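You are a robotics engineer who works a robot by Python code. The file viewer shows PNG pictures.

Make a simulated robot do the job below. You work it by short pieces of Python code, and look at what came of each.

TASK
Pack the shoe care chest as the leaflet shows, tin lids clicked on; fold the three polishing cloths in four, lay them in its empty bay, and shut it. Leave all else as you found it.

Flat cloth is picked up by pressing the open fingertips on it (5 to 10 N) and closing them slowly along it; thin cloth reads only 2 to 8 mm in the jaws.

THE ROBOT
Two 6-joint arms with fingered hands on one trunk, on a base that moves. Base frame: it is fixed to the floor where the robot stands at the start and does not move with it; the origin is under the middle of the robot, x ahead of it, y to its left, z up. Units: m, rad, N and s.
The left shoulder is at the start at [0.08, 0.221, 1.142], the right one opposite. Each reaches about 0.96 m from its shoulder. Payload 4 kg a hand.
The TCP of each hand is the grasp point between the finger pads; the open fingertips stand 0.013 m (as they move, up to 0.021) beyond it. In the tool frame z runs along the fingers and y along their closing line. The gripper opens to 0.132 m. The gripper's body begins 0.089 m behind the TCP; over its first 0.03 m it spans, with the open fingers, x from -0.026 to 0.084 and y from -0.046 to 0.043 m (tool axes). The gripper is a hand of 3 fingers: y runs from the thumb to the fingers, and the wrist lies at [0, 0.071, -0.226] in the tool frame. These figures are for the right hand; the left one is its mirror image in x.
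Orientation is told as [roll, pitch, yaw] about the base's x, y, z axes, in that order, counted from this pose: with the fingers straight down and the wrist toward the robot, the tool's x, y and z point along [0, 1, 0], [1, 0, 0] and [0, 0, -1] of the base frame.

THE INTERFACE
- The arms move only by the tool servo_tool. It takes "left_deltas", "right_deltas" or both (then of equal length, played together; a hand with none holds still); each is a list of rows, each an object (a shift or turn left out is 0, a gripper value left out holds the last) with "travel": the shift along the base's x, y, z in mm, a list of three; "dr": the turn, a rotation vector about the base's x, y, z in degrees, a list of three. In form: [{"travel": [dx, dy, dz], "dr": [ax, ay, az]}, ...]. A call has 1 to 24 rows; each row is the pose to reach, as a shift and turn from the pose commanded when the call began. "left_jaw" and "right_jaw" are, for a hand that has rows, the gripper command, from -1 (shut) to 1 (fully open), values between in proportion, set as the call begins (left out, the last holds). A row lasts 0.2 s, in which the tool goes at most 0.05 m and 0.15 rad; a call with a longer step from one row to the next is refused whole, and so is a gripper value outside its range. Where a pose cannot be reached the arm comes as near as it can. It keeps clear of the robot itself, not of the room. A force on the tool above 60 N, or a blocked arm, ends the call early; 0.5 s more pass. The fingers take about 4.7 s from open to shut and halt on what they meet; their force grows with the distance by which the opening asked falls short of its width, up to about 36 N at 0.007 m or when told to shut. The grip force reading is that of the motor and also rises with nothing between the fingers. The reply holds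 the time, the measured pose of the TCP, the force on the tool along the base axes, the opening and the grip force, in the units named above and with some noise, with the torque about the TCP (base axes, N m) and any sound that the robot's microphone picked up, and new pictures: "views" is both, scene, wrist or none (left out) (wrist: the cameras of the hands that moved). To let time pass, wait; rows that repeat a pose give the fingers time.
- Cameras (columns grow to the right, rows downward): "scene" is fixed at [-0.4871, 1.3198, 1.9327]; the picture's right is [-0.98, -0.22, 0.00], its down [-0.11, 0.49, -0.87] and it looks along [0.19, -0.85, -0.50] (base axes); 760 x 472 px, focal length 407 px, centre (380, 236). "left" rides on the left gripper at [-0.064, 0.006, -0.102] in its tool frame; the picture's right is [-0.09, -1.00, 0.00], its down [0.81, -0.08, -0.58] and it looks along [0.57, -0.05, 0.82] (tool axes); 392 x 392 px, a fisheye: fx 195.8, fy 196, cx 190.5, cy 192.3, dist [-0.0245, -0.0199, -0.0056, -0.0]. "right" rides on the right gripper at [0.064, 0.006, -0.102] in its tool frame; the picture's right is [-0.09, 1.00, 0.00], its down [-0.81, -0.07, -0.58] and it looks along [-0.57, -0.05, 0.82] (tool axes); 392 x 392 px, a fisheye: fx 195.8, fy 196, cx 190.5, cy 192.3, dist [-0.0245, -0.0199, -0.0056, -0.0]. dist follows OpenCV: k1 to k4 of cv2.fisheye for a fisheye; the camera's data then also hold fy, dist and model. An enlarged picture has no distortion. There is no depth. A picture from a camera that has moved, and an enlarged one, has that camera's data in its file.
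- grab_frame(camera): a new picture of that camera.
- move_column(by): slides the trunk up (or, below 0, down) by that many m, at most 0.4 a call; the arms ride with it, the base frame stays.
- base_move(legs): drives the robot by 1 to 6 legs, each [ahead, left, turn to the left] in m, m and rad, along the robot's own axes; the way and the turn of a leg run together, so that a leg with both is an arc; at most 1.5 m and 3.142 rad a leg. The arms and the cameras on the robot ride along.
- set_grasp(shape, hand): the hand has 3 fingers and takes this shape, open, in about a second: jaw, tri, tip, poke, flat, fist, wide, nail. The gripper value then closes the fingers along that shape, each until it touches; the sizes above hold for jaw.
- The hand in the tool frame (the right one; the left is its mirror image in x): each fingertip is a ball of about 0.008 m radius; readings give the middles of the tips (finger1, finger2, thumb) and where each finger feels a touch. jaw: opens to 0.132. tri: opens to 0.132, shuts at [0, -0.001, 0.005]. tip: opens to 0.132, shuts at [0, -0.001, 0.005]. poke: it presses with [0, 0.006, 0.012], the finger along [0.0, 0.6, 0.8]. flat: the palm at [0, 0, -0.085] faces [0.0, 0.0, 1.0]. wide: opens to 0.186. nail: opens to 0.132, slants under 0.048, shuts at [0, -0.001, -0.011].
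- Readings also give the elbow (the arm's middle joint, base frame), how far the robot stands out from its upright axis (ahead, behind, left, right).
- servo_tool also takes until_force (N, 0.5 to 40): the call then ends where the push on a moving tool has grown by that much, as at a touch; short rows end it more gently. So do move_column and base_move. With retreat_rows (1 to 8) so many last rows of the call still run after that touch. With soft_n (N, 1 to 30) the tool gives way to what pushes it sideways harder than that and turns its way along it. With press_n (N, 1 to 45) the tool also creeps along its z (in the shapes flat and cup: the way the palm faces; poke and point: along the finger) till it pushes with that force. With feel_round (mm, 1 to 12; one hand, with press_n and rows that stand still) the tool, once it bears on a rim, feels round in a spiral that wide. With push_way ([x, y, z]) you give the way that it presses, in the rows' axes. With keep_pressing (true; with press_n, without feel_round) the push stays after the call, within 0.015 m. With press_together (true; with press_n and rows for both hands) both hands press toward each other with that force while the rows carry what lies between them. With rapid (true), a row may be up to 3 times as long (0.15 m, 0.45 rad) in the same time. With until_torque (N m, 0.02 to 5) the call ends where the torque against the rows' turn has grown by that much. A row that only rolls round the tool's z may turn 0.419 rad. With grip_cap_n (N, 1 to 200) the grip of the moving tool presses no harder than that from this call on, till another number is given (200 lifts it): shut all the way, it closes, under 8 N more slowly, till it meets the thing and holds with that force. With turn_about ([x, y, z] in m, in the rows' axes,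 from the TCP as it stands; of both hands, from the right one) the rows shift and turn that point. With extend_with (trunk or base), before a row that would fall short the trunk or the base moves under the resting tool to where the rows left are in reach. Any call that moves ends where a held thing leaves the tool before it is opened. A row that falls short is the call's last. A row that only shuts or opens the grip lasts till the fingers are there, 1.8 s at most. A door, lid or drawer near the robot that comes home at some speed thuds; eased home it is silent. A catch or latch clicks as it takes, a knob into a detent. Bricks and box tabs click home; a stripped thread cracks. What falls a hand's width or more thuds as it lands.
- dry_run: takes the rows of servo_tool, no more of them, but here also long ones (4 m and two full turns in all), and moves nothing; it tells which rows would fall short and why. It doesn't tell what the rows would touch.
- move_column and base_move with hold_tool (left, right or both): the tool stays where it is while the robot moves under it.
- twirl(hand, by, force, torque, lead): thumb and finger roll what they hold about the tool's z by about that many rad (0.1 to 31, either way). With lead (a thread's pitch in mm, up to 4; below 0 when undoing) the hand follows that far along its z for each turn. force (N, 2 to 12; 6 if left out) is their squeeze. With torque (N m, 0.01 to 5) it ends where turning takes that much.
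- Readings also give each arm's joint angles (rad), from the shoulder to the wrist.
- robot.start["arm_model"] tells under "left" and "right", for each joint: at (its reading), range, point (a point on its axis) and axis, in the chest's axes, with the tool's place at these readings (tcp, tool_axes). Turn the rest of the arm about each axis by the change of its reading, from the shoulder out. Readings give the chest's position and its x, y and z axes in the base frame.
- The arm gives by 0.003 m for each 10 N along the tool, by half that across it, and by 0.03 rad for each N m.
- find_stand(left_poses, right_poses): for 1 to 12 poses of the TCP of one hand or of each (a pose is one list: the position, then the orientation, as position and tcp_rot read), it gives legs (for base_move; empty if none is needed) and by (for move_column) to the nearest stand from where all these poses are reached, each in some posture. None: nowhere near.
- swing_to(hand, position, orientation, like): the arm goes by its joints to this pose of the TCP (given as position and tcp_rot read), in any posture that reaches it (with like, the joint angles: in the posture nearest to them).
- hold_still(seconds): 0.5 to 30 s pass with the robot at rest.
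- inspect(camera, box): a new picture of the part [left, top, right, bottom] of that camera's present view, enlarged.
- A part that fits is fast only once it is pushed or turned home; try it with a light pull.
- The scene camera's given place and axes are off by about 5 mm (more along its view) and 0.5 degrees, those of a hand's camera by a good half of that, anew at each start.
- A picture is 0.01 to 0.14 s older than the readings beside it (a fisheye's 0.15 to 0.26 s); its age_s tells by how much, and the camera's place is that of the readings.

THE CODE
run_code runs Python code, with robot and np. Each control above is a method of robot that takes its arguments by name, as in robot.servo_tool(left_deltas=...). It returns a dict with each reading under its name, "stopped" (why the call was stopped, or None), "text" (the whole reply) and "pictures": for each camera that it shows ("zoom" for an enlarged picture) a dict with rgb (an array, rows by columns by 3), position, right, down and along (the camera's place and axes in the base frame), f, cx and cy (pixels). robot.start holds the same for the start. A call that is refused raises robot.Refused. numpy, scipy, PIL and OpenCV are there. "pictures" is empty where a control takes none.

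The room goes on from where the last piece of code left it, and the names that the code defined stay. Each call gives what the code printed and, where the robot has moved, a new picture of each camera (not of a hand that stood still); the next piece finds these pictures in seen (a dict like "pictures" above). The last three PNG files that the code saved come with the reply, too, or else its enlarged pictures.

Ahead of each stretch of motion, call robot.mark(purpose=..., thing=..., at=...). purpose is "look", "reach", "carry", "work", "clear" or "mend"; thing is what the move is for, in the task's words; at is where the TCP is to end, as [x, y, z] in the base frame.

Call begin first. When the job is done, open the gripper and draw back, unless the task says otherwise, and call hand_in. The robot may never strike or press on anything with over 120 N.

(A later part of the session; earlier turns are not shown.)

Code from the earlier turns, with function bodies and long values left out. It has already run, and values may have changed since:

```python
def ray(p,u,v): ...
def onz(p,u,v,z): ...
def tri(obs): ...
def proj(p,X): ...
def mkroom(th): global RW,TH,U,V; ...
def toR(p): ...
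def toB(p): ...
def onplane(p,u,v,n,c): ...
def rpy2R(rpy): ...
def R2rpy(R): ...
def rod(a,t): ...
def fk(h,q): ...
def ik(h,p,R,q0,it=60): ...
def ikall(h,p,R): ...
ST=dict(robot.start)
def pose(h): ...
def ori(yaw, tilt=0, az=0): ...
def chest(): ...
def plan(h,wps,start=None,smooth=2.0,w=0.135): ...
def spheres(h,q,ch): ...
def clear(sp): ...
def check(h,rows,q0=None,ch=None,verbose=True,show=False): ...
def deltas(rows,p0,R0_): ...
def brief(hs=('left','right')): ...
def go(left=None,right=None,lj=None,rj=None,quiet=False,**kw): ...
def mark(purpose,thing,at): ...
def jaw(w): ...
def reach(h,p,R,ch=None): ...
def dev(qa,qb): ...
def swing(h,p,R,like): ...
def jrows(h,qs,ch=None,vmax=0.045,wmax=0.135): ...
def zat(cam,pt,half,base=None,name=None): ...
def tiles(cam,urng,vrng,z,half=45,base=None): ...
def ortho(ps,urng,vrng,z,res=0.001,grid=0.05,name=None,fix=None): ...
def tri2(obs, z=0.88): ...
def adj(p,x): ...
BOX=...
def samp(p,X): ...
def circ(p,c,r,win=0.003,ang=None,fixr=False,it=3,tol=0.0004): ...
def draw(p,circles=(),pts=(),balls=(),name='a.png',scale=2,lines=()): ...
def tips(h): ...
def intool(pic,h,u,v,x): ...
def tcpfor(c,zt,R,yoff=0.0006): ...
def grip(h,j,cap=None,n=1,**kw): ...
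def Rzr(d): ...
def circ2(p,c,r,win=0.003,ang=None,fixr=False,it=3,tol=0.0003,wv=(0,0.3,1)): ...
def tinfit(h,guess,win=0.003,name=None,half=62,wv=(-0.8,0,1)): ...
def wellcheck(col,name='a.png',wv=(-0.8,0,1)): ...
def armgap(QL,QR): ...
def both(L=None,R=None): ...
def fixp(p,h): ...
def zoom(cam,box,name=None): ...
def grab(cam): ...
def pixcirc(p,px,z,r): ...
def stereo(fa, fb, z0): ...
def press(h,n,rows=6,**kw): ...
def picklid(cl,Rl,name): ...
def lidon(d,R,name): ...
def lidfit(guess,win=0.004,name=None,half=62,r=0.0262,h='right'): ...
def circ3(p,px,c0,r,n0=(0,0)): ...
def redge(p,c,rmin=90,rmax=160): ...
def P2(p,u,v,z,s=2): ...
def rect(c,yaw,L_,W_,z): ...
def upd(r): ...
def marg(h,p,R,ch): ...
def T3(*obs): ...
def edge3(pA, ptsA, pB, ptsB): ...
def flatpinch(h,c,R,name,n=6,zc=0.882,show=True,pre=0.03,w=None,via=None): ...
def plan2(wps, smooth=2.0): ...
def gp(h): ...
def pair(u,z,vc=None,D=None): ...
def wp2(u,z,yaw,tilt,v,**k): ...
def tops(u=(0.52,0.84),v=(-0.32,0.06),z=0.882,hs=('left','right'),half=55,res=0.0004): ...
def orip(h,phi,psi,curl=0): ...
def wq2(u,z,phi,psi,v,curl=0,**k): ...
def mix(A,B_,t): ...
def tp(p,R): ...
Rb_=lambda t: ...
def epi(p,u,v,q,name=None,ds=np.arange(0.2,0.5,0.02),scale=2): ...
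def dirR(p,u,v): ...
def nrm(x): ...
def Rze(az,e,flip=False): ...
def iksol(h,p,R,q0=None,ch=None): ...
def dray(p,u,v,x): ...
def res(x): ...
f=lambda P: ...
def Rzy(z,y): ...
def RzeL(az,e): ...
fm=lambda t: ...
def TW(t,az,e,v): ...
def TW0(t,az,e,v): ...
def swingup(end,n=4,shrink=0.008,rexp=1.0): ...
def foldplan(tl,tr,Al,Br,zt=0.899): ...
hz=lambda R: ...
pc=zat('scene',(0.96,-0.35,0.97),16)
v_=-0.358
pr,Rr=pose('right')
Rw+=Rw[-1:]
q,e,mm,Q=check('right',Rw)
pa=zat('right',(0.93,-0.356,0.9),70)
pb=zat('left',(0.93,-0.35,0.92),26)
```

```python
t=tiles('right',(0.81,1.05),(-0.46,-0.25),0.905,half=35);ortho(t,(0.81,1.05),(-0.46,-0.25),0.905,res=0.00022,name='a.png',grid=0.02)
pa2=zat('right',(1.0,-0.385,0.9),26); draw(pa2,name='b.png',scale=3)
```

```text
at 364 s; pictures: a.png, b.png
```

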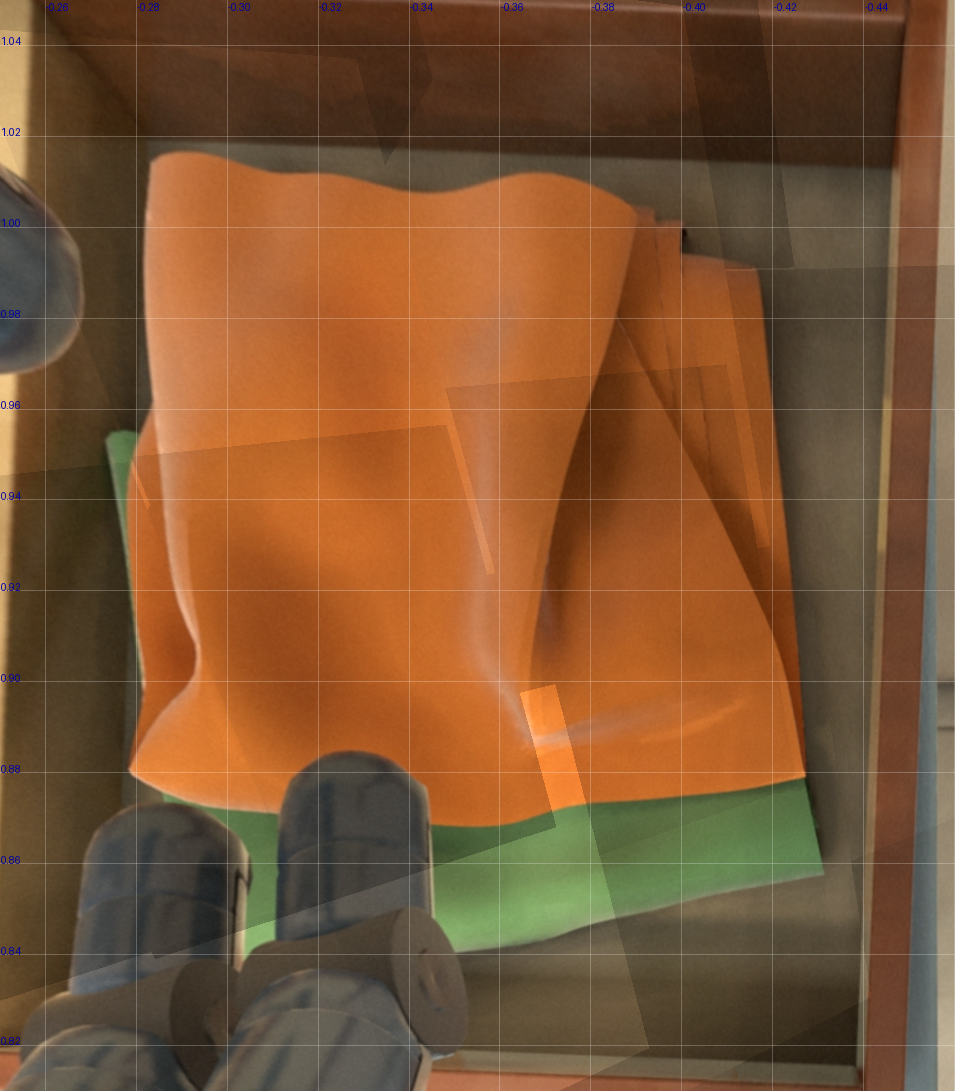

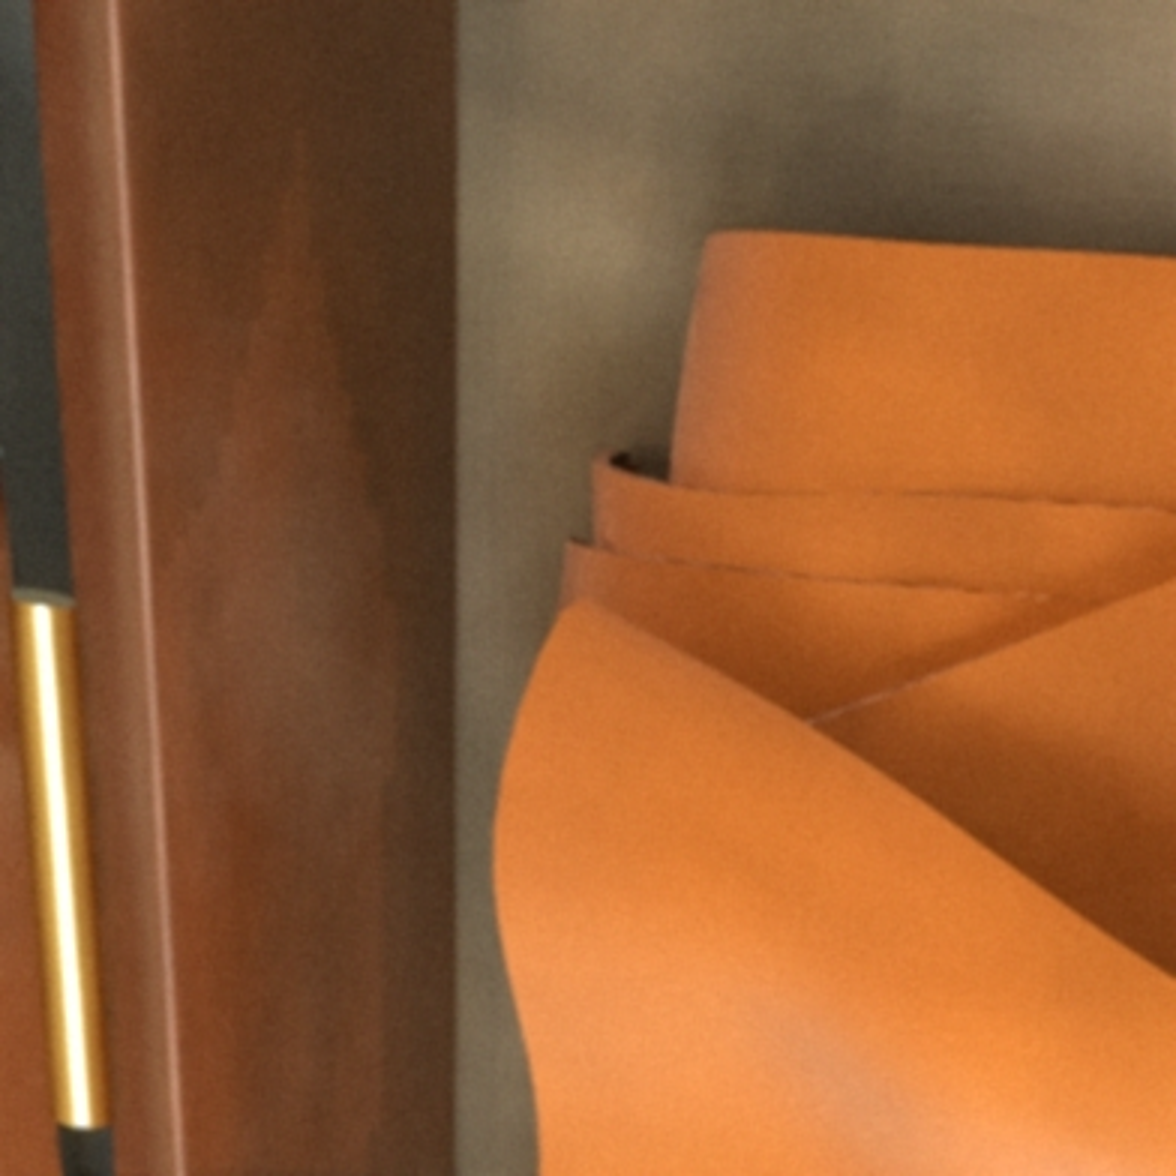

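```python
pa_prev=pa;pa2_prev=pa2
Rh=ori(-97,20,5)
Rw=plan('right',[((0.968,-0.372,0.975),Rh,0.025)]);Rw+=Rw[-1:]
q,e,mm,Q=check('right',Rw);assert e<1e-3
print(fm(iksol('right',(0.975,-0.372,0.92),Rh,q0=q)))
mark('mend','orange polishing cloth',(0.975,-0.372,0.92))
r=go(None,Rw,rj=jaw(0.036))
pa=zat('right',(0.97,-0.37,0.91),62); draw(pa,name='a.png',scale=3)
pc=zat('scene',(0.96,-0.35,0.93),14); draw(pc,name='c.png')
```

```text
right rows 12 ikerr 0.0000 margin 0.55 (6, 0) dq 0.18 qend [ 0.18  0.69  0.    0.59  0.88 -1.17  1.07] [('hand-clid2', 0.054, 10), ('hand-clid3', 0.057, 11), ('hand-clid1', 0.089, 10)]
[0.0241, 0.55, 'hand-clid2', 0.067, array([ 0.17,  0.63,  0.  ,  0.59,  0.89, -1.09,  1.02])]
["right joints allow a turn about the tool's z of: [1.222, -0.349]"]
right p [ 0.9689 -0.3719  0.9749] z [ 0.345  0.032 -0.938] yaw -96.2 F [-1.1  0.3 -1.3] w 0.035 g 0.0 q [ 0.18  0.66  0.    0.64  0.88 -1.18  1.08]
at 367 s; pictures: scene, right, a.png, c.png
```

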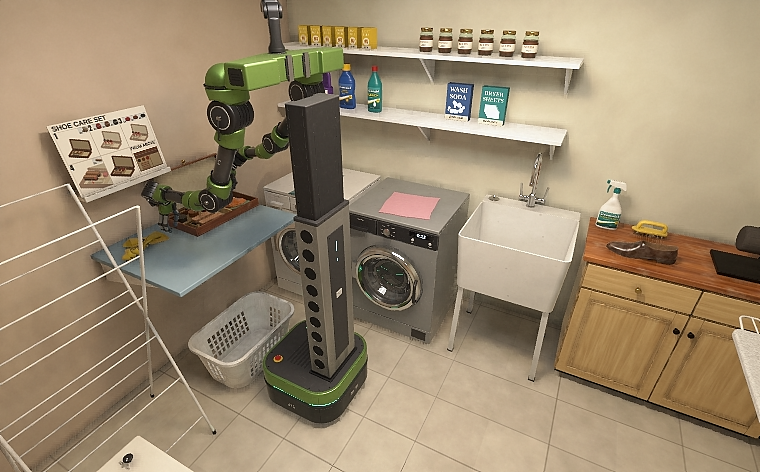

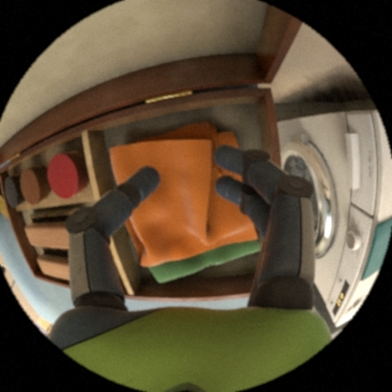

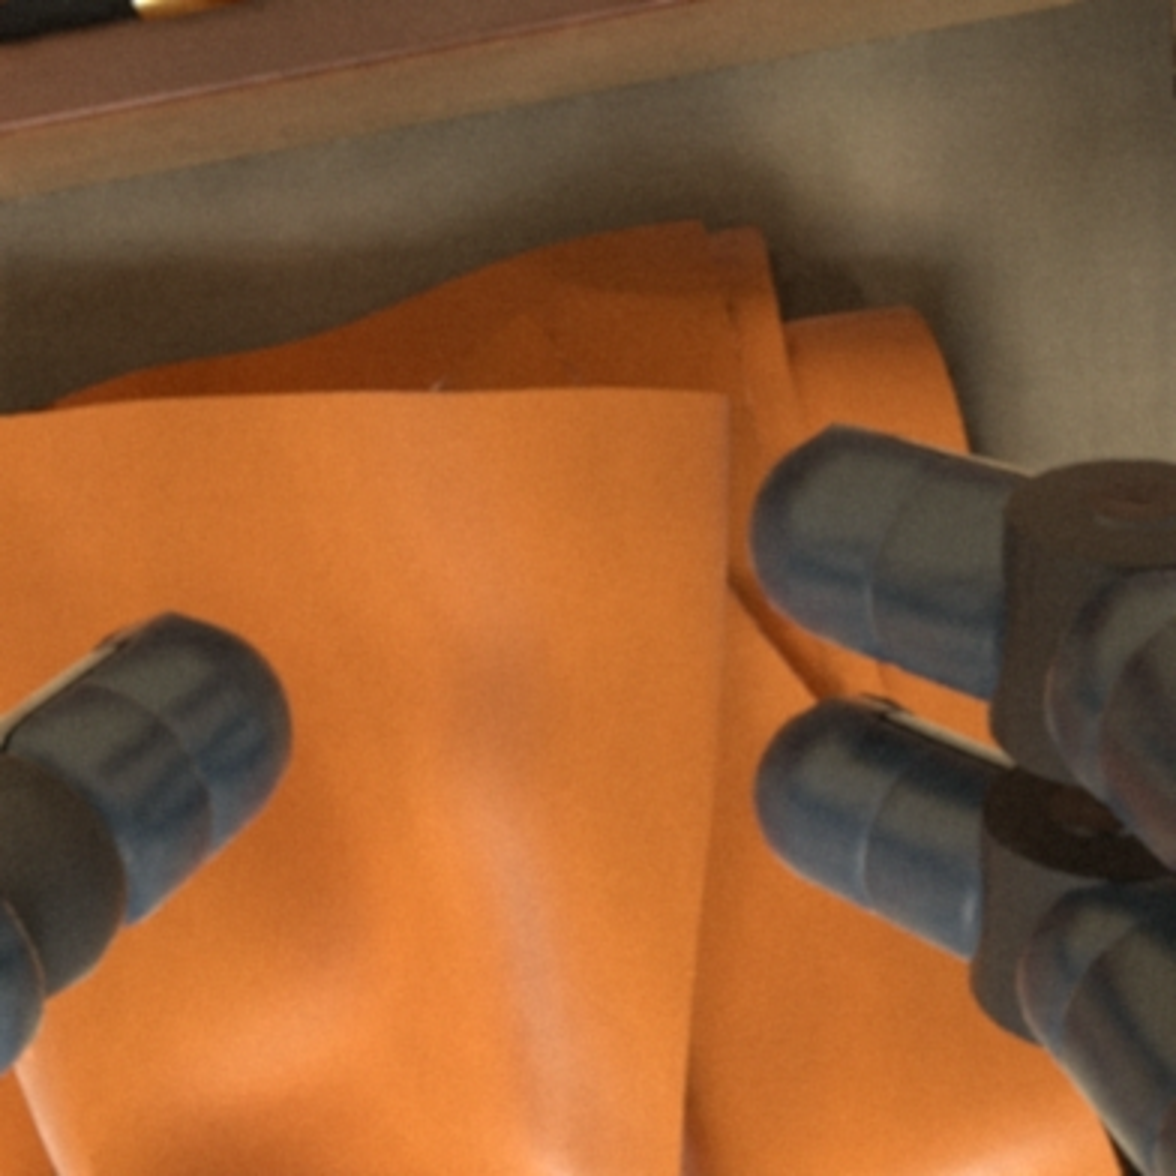

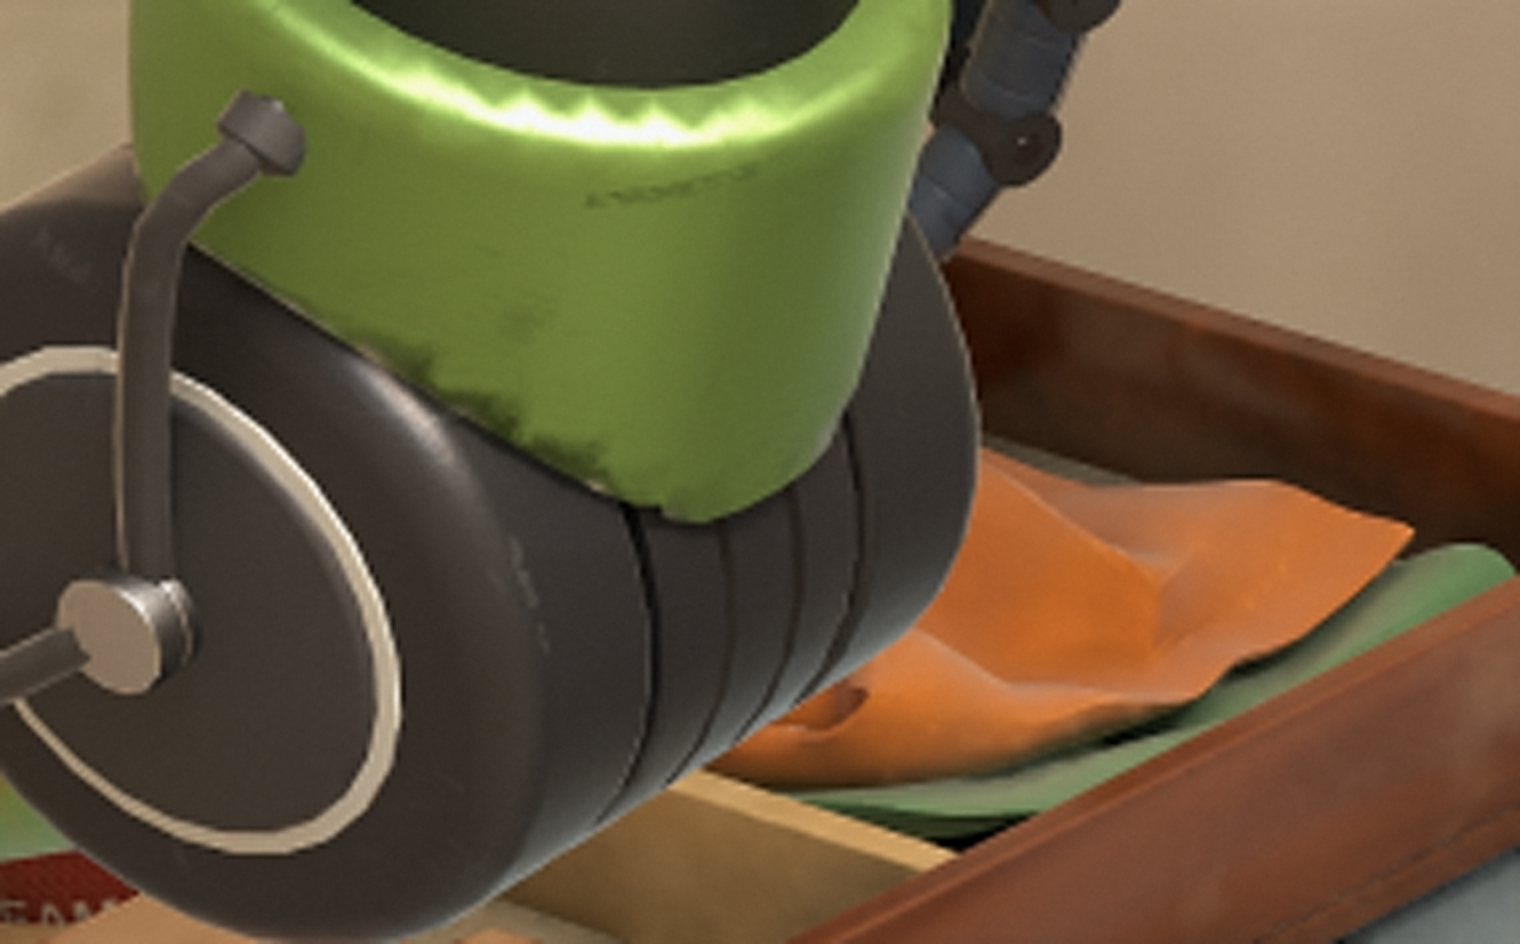

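```python
print('crest end',T3((pa,727/3,397/3),(pa2_prev,580/3,600/3)))
print('3rd corner',T3((pa,702/3,222/3),(pa2_prev,567/3,543/3)))
print('2nd corner',T3((pa,760/3,230/3),(pa2_prev,600/3,458/3)))
print('1st corner',T3((pa,915/3,310/3),(pa2_prev,712/3,235/3)))
endp=np.array([(258,437),(232,480),(220,550),(238,650),(238,720),(226,790),(213,890),(218,925)])/3
print(edge3(pa,np.array([(727,397),(620,388),(480,393),(330,392),(160,398),(10,415)])/3,pa_prev,endp).round(4))
print(edge3(pa,np.array([(727,480),(724,650),(712,780),(700,900),(688,1050)])/3,pa_prev,np.array([(258,437),(370,495),(460,560),(540,615),(620,660),(720,708),(795,725)])/3).round(4))
print(edge3(pa,np.array([(730,575),(770,630),(812,690)])/3,pa_prev,np.array([(365,490),(450,450),(560,412),(680,365),(780,338),(955,330)])/3).round(4))
print(tips('right'))
```

```text
crest end (array([ 0.992 , -0.3916,  0.9195]), [0.001, 0.001])
3rd corner (array([ 1.0114, -0.3916,  0.8951]), [0.0006, 0.0006])
2nd corner (array([ 1.0093, -0.398 ,  0.8932]), [0.0007, 0.0007])
1st corner (array([ 0.9972, -0.4145,  0.895 ]), [0.0013, 0.0013])
[[ 0.9918 -0.3906  0.9226  0.    ]
 [ 0.9948 -0.3803  0.9254  0.    ]
 [ 0.9972 -0.3658  0.9223  0.    ]
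 [ 1.0006 -0.3486  0.9152  0.0001]
 [ 1.0038 -0.3294  0.914   0.    ]
 [ 1.0052 -0.3129  0.9164  0.0001]]
[[ 0.9832 -0.3891  0.9136  0.    ]
 [ 0.9654 -0.3859  0.9164  0.0001]
 [ 0.9517 -0.3822  0.9187  0.0001]
 [ 0.9385 -0.3786  0.9198  0.    ]
 [ 0.9208 -0.3741  0.9197  0.    ]]
[[ 0.9731 -0.3878  0.9142  0.    ]
 [ 0.9667 -0.3911  0.917   0.    ]
 [ 0.96   -0.3944  0.9199  0.    ]]
[array([ 0.9805, -0.399 ,  0.9718]), array([ 0.9566, -0.3962,  0.9628]), array([ 0.9733, -0.3447,  0.9732])]
at 367 s; pictures: none, as the robot has not moved
```

```python
thW=np.array([0,-0.064,0.004])
def TR(t,R,v):return (np.array(t)-R@thW,R,v)
for tilt in (20,28):
    R=ori(-92,tilt,0)
    for t in [(0.94,-0.391,0.9075),(0.932,-0.415,0.9075)]:
        p=TR(t,R,0)[0];print(tilt,p.round(3),fm(iksol('right',p,R)),(p+R@[0.012,0.063,0.005]).round(3),(p+R@[-0.012,0.063,0.005]).round(3))
print(BOX)
pc=zoom('scene',[235,160,335,222]);draw(pc,name='c.png',pts=[(0.94,-0.55,0.905),(0.94,-0.55,0.85)])
```

```text
20 [ 0.937 -0.455  0.91 ] [0.0213, 0.0, 'hand-chest', 0.065, array([ 0.31,  0.88,  0.  ,  0.03,  0.91, -1.05,  0.64])] [ 0.947 -0.518  0.909] [ 0.925 -0.518  0.901]
20 [ 0.929 -0.479  0.91 ] [0.0216, 0.0, 'hand-chest', 0.069, array([ 0.36,  0.88,  0.  ,  0.03,  0.9 , -1.08,  0.61])] [ 0.939 -0.542  0.909] [ 0.917 -0.542  0.901]
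28 [ 0.936 -0.455  0.91 ] [0.0046, 0.26, 'hand-chest', 0.05, array([ 0.33,  0.72,  0.  ,  0.3 ,  0.98, -1.07,  0.56])] [ 0.947 -0.518  0.91 ] [ 0.926 -0.518  0.899]
28 [ 0.928 -0.479  0.91 ] [0.0056, 0.27, 'hand-chest', 0.056, array([ 0.38,  0.71,  0.  ,  0.3 ,  0.97, -1.1 ,  0.55])] [ 0.939 -0.542  0.91 ] [ 0.918 -0.542  0.899]
{'table': ([0.527, -0.453, 0.85], [1.14, 0.338, 0.88]), 'chest': ([0.817, -0.445, 0.88], [1.04, -0.019, 0.928]), 'clid1': ([1.05, -0.445, 0.93], [1.14, -0.019, 1.0]), 'clid2': ([1.06, -0.445, 1.0], [1.14, -0.019, 1.06]), 'clid3': ([1.072, -0.445, 1.06], [1.14, -0.019, 1.165]), 'shelf': ([1.003, -0.09, 1.178], [1.14, 0.335, 1.202]), 'leaf': ([1.02, -0.07, 1.2], [1.14, 0.335, 1.5]), 'wall': ([1.138, -2, 0], [1.3, 2, 2.5]), 'wm': ([-0.2, -1.3, 0], [0.85, -0.7, 0.88])}
at 367 s; pictures: c.png
```

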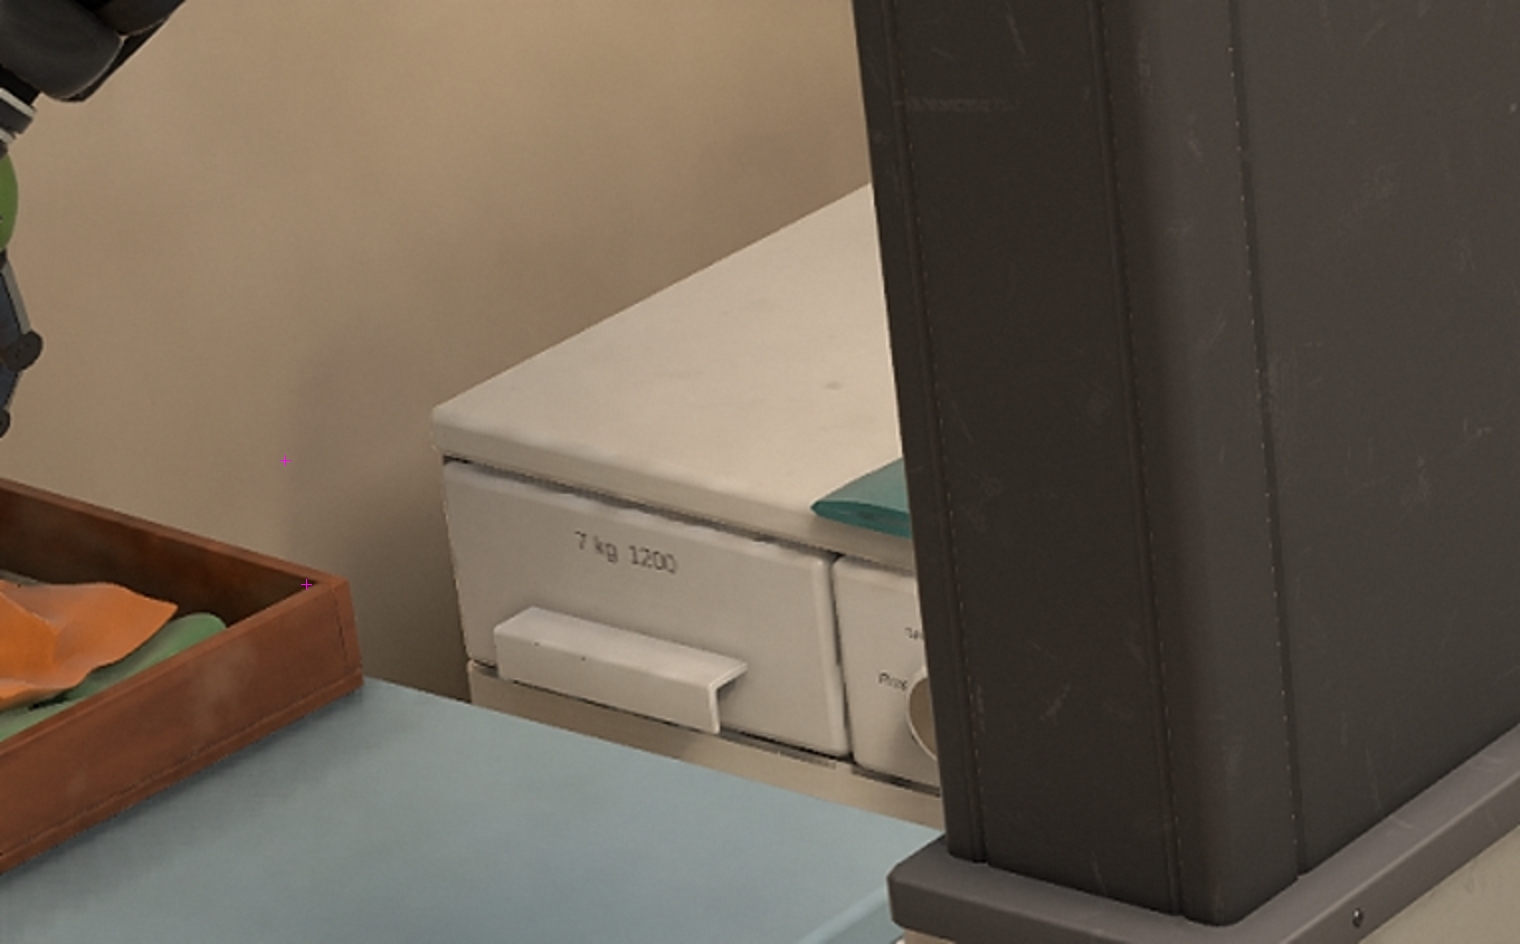

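```python
R=ori(-92,18,0)
t0=np.array([0.940,-0.391,0.9075])
Rw=plan('right',[TR(t0+[0,0,0.095],R,0.009)]);
L=plan('left',[((0.95,0.09,1.02),ori(160,6,0),0.02)])
n=max(len(L),len(Rw));print(len(L),len(Rw));both(L,Rw)
ch2=(chest()[0]-[0,0,0.07],chest()[1])
print(fm(iksol('right',TR(t0,R,0)[0],R,ch=ch2)),fm(iksol('left',(0.965,0.088,0.896),ori(165,2,0),q0=[0,0.6,0,0.6,0.1,-1.0,2.6],ch=ch2)))
```

```text
10 13
left rows 10 ikerr 0.0000 margin 0.38 (6, 9) dq 0.15 qend [ 0.04  0.48  0.    1.11  0.33 -0.86  2.63] [('hand-shelf', 0.029, 9), ('hand-leaf', 0.055, 9), ('wrist-shelf', 0.094, 9)]
right rows 13 ikerr 0.0000 margin 0.57 (3, 0) dq 0.04 qend [ 0.31  0.62  0.    0.83  0.77 -1.44  1.07] [('hand-clid2', 0.055, 0), ('hand-clid3', 0.057, 0), ('hand-clid1', 0.09, 0)]
arm gap 0.339 ('upper', 'upper', 0)
[0.0, 0.65, 'hand-chest', 0.057, array([ 0.31,  0.66,  0.  ,  0.69,  0.78, -1.36,  1.  ])] [0.0, 0.32, 'wrist-shelf', 0.071, array([ 0.02,  0.64,  0.  ,  0.7 ,  0.3 , -0.65,  2.69])]
at 367 s; pictures: none, as the robot has not moved
```

```python
L=plan('left',[((0.935,0.09,1.012),ori(160,6,0),0.02)])
both(L,Rw)
mark('mend','orange polishing cloth',TR(t0,R,0)[0])
r=go(L,Rw,rj=jaw(0.11))
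r=upd(robot.move_column(by=-0.07));print(r['stopped']);brief(['left','right']);print(tips('right'),ST['right_fingertips'])
pa=zoom('right',[60,90,220,250]); draw(pa,name='a.png',scale=3,pts=[(0.94,-0.391,0.918)])
```

```text
left rows 10 ikerr 0.0000 margin 0.37 (6, 9) dq 0.15 qend [ 0.04  0.44  0.    1.16  0.33 -0.86  2.63] [('hand-shelf', 0.046, 9), ('hand-leaf', 0.072, 9), ('wrist-shelf', 0.107, 9)]
right rows 13 ikerr 0.0000 margin 0.57 (3, 0) dq 0.04 qend [ 0.31  0.62  0.    0.83  0.77 -1.44  1.07] [('hand-clid2', 0.055, 0), ('hand-clid3', 0.057, 0), ('hand-clid1', 0.09, 0)]
arm gap 0.339 ('upper', 'upper', 0)
["left joints allow a turn about the tool's z of: [1.571, -0.175]", "right joints allow a turn about the tool's z of: [1.571, -4.363]"]
left p [0.9355 0.0897 1.0122] z [ 0.107  0.006 -0.994] yaw 160.1 F [ 0.2 -0.6 -1. ] w 0.0352 g 0.1 q [ 0.04  0.43  0.    1.19  0.32 -0.87  2.64]
right p [ 0.9362 -0.455   1.006 ] z [ 0.304 -0.003 -0.953] yaw -91.9 F [-1.   0.5 -1.3] w 0.1106 g 0.0 q [ 0.31  0.61  0.    0.86  0.77 -1.45  1.09]
None
left p [0.9358 0.0898 0.9423] z [ 0.107  0.006 -0.994] yaw 160.1 F [ 0.5 -0.2 -1.1] w 0.0352 g 0.0 q [ 0.04  0.43  0.    1.19  0.32 -0.87  2.64]
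right p [ 0.9366 -0.4545  0.9368] z [ 0.306 -0.003 -0.952] yaw -91.9 F [-1.2  0.3 -0.9] w 0.1106 g 0.0 q [ 0.31  0.61  0.    0.87  0.77 -1.45  1.09]
[array([ 0.9472, -0.5178,  0.935 ]), array([ 0.925 , -0.5165,  0.9277]), array([ 0.9405, -0.3897,  0.9326])] [[0.0116, 0.0629, 0.0052], [-0.0118, 0.0624, 0.0053], [0.0002, -0.0649, 0.005]]
at 372 s; pictures: scene, right, left, a.png
```

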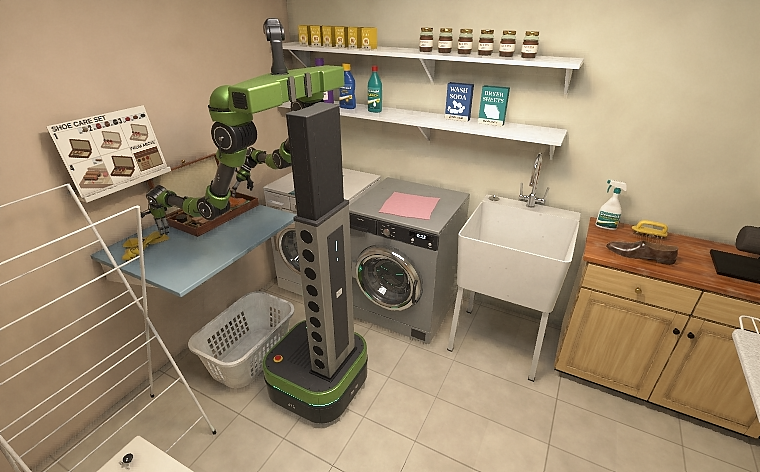

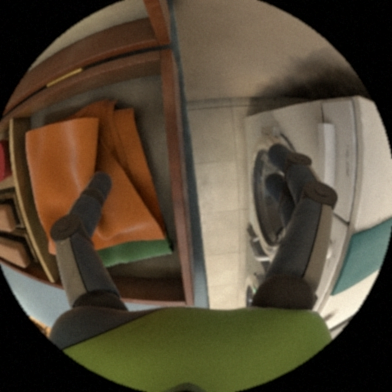

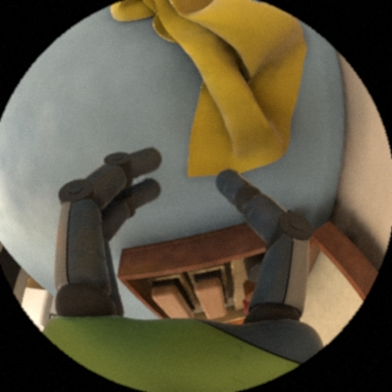

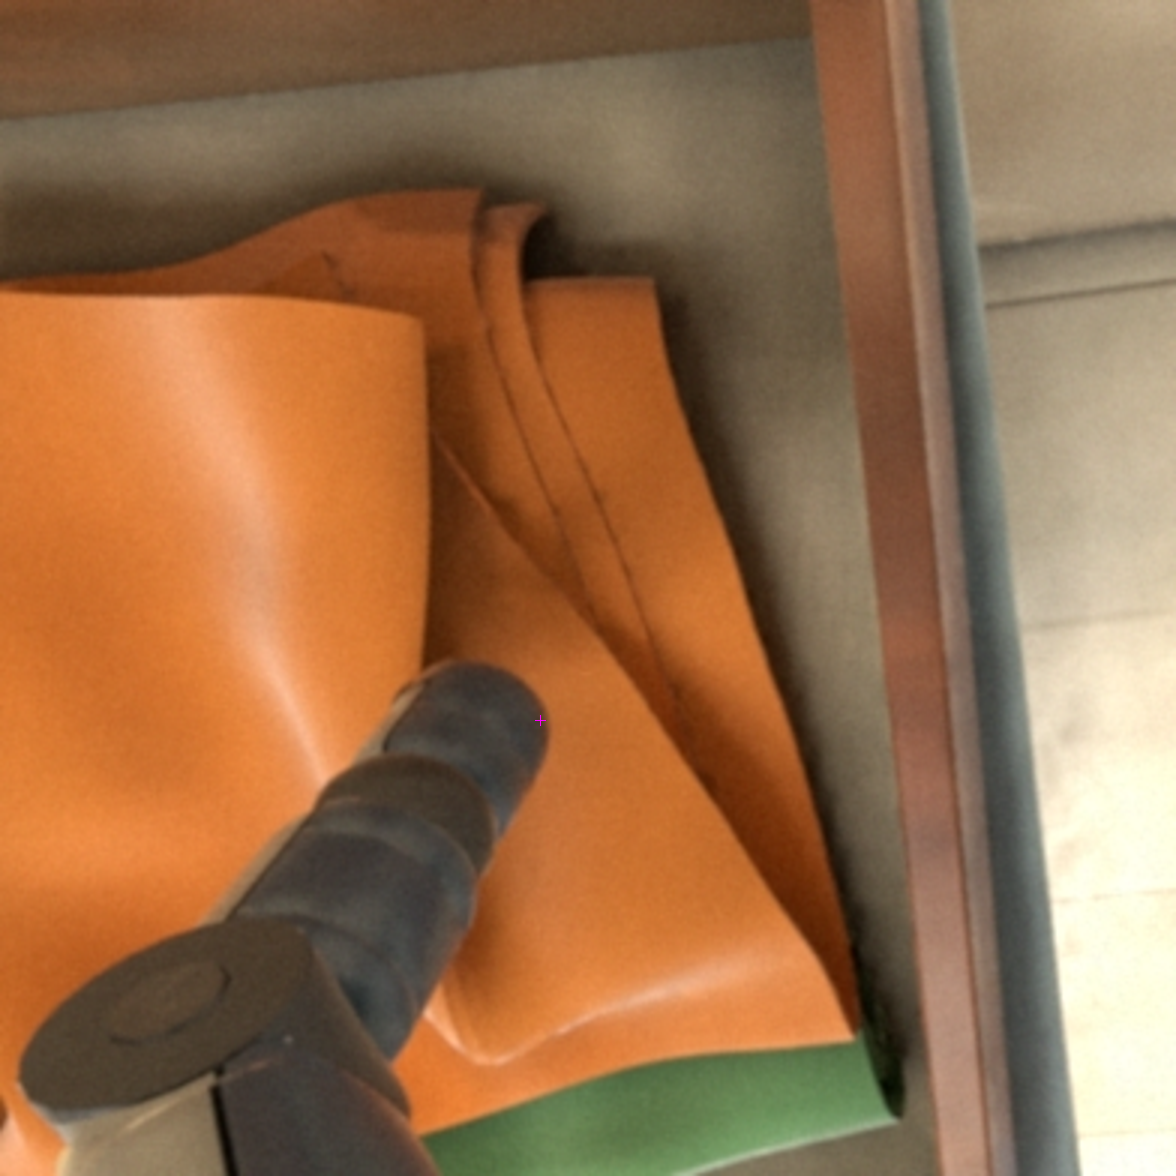

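```python
thW=np.array([0.0002,-0.0649,0.005]);pr,Rr=pose('right')
Rw=plan('right',[TR((0.943,-0.391,0.9075),Rr,0.008)],smooth=1.2);Rw+=Rw[-1:]*2
r=go(None,Rw);print(tips('right')[2],ST.get('right_touch'))
pa=zoom('right',[60,90,220,250]); draw(pa,name='a.png',scale=2)
Rw=plan('right',[TR((0.940,-0.403,0.9075),Rr,0.006),TR((0.934,-0.414,0.9075),Rr,0.006)],smooth=1.2);Rw+=Rw[-1:]*2
r=go(None,Rw);print(tips('right')[2],ST.get('right_touch'))
pa=zoom('right',[40,90,200,250]); draw(pa,name='b.png',scale=3)
```

```text
["right joints allow a turn about the tool's z of: [1.571, -0.524]"]
right p [ 0.9392 -0.4558  0.9117] z [ 0.306 -0.001 -0.952] yaw -91.9 F [-1.2  0.7 -0.1] w 0.1106 g 0.1 q [ 0.31  0.65  0.    0.71  0.78 -1.37  1.01]
[ 0.9423 -0.3909  0.9091] None
["right joints allow a turn about the tool's z of: [1.571, -0.524]"]
right p [ 0.9298 -0.4783  0.9118] z [ 0.307 -0.003 -0.952] yaw -91.9 F [-0.3  1.4  0.2] w 0.1102 g 0.1 q [ 0.35  0.64  0.    0.73  0.78 -1.4   0.99]
[ 0.9333 -0.4143  0.9083] None
at 375 s; pictures: scene, right, a.png, b.png
```

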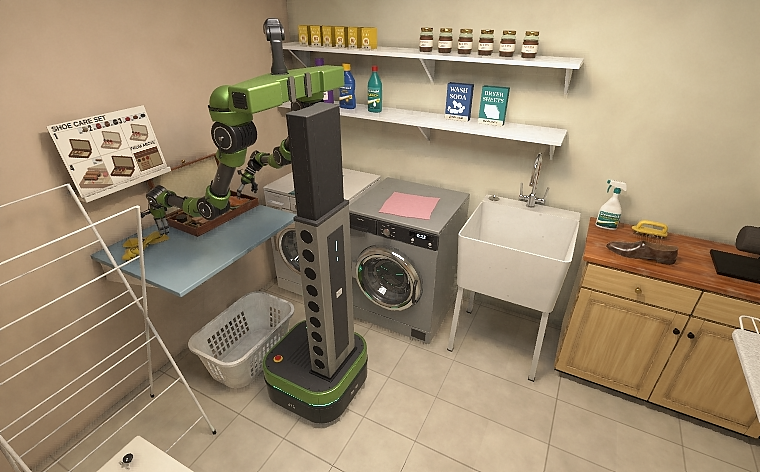

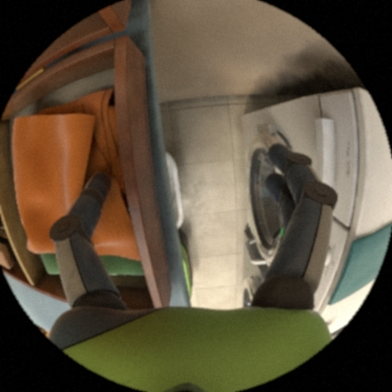

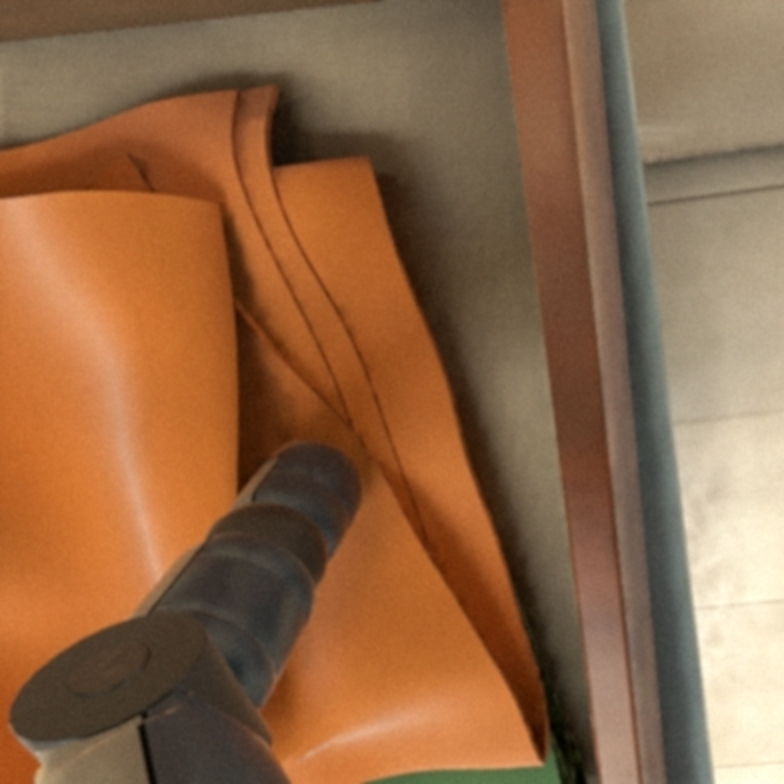

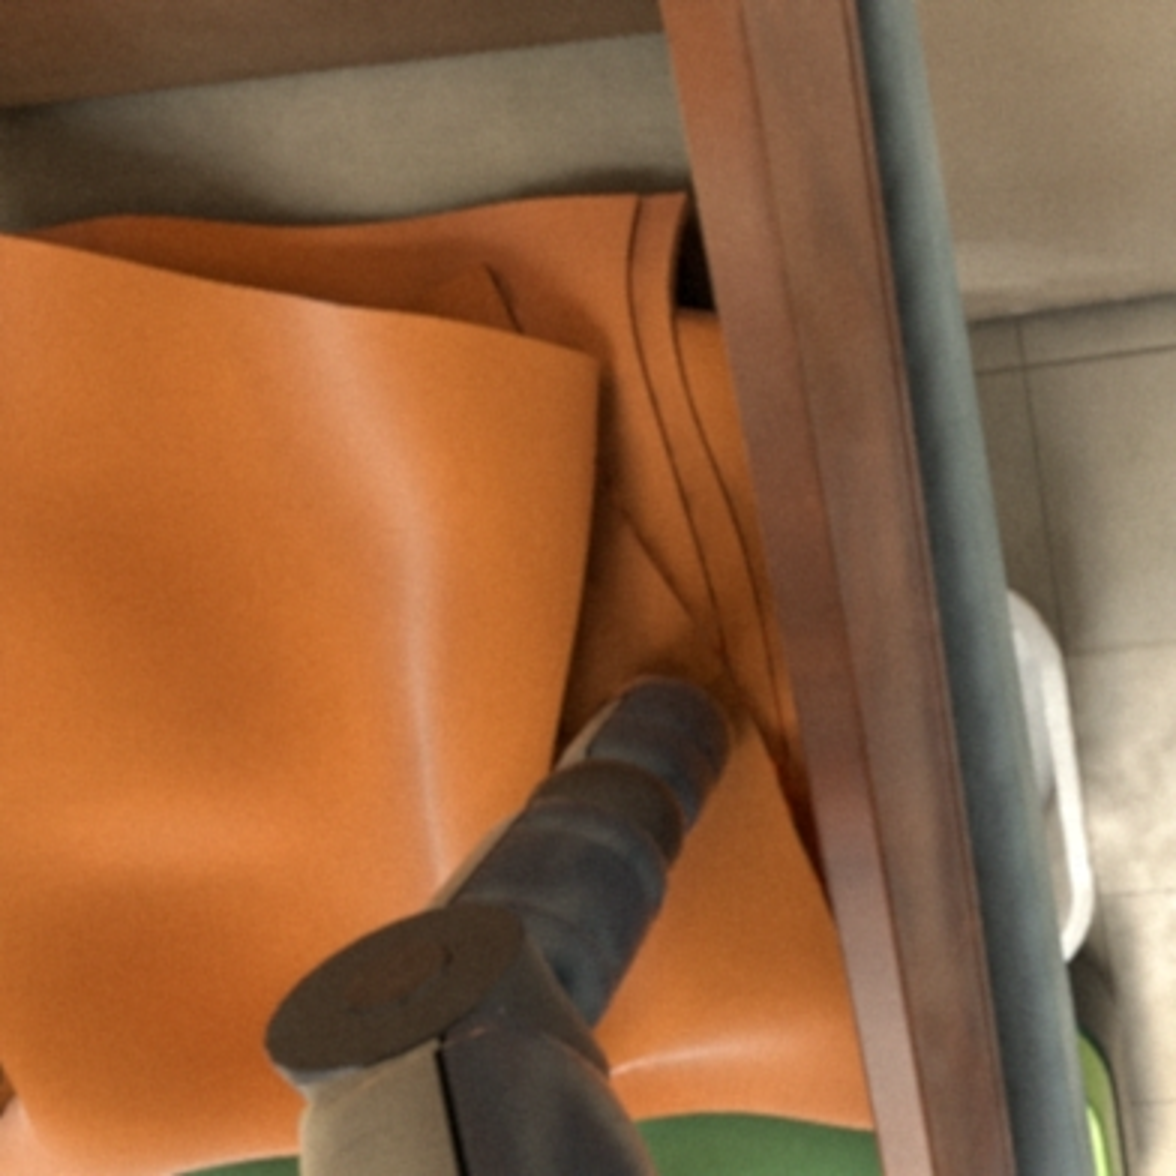

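```python
pr,Rr=pose('right')
Rh=ori(-94,13,3)
Rw=plan('right',[TR((0.938,-0.405,0.908),Rr,0.008),TR((0.941,-0.396,0.908),Rr,0.008),TR((0.941,-0.396,0.9085),Rr,0.008,),TR((0.941,-0.396,0.955),Rr,0.02)],smooth=1.1)
q,e,mm,Q=check('right',Rw);assert e<1e-3
r=go(None,Rw,quiet=True)
Rw=plan('right',[((0.96,-0.42,0.975),mix(Rr,Rh,0.5),0.008),((0.975,-0.376,0.965),Rh,0.008)],smooth=1.5);Rw+=Rw[-1:]
q,e,mm,Q=check('right',Rw);assert e<1e-3
print(len(Rw),fm(iksol('right',(0.979,-0.376,0.925),Rh,q0=q)))
r=go(None,Rw,rj=jaw(0.034))
pa=zat('right',(0.975,-0.375,0.91),62); draw(pa,name='a.png',scale=3,pts=[(0.992,-0.3966,0.9195),(0.9654,-0.391,0.9164),(1.0114,-0.3966,0.895)])
```

```text
right rows 6 ikerr 0.0000 margin 0.51 (5, 5) dq 0.09 qend [ 0.32  0.61  0.    0.92  0.76 -1.5   1.12] [('hand-chest', 0.061, 1), ('hand-clid1', 0.072, 2), ('hand-clid2', 0.073, 3)]
["right joints allow a turn about the tool's z of: [1.571, -4.363]"]
right rows 15 ikerr 0.0000 margin 0.51 (5, 0) dq 0.03 qend [ 0.17  0.76  0.    0.69  0.76 -1.37  1.26] [('hand-clid2', 0.028, 13), ('hand-clid3', 0.035, 14), ('hand-clid1', 0.067, 13)]
15 [0.0022, 0.2, 'hand-clid2', 0.021, array([ 0.16,  0.92,  0.  ,  0.24,  0.82, -1.17,  1.05])]
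["right joints allow a turn about the tool's z of: [1.396, -0.349]"]
right p [ 0.9762 -0.3759  0.9647] z [ 0.227  0.016 -0.974] yaw -94.1 F [-0.9  0.8 -1.2] w 0.0336 g 0.1 q [ 0.17  0.74  0.    0.72  0.77 -1.38  1.27]
at 380 s; pictures: scene, right, a.png
```

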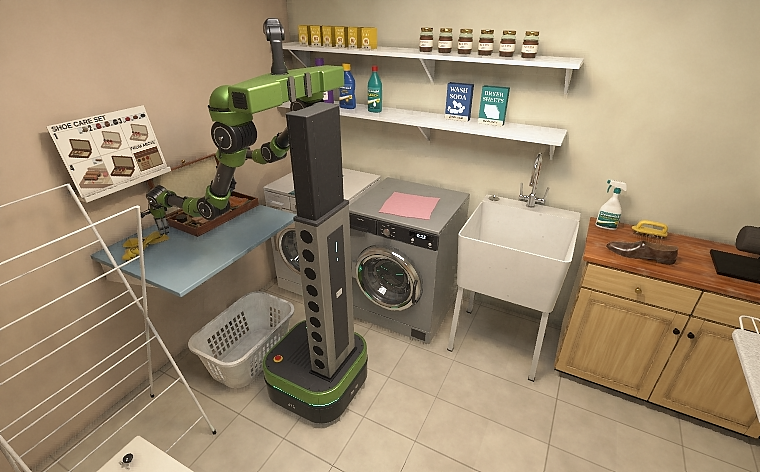

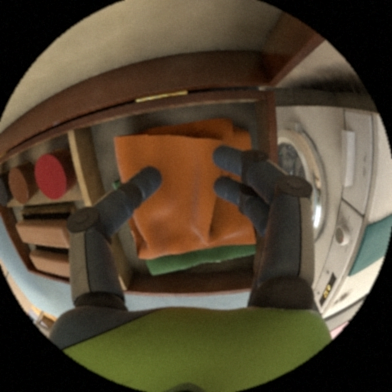

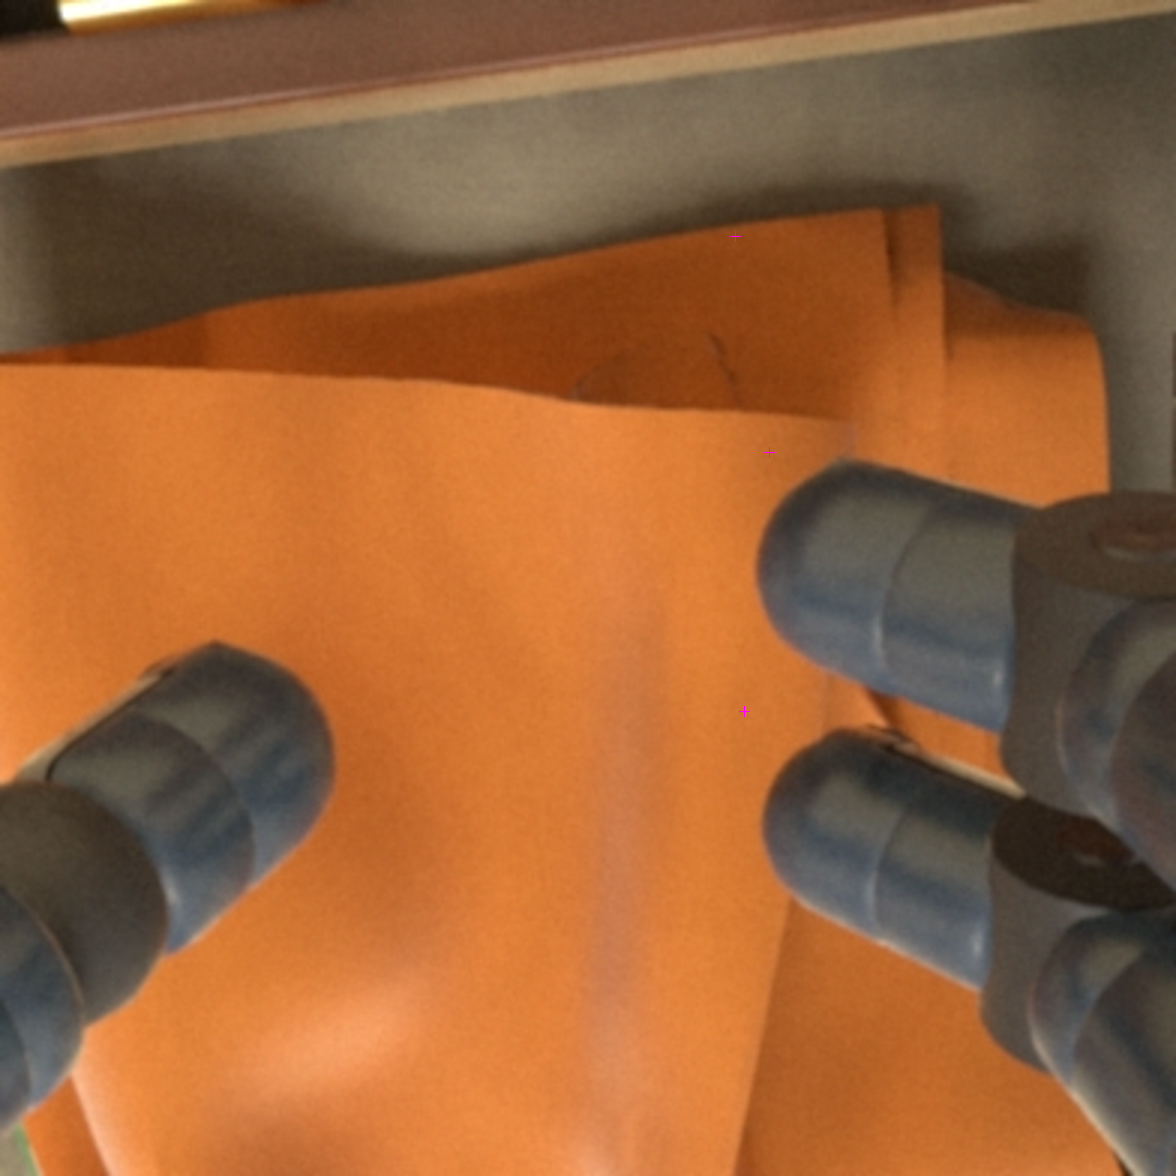

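```python
for n,(x,y),z in [('top',(712,335),0.900),('3rd',(885,210),0.893),('2nd',(938,205),0.892),('1st',(1095,320),0.896),('nose',(853,425),0.917),('nose2',(828,680),0.915),('nose3',(785,920),0.918),('flap edge',(870,700),0.914)]:
    print(n,toR(onz(pa,x/3,y/3,z)).round(4))
t=tiles('right',(0.81,1.05),(-0.46,-0.25),0.905,half=35);ortho(t,(0.81,1.05),(-0.46,-0.25),0.905,res=0.00025,name='b.png',grid=0.02)
```

```text
top [ 1.0022 -0.3927  0.9   ]
3rd [ 1.0114 -0.4127  0.893 ]
2nd [ 1.011  -0.4185  0.892 ]
1st [ 0.997  -0.4334  0.896 ]
nose [ 0.993 -0.405  0.917]
nose2 [ 0.9671 -0.4001  0.915 ]
nose3 [ 0.9415 -0.3924  0.918 ]
flap edge [ 0.9639 -0.4043  0.914 ]
at 380 s; pictures: b.png
```

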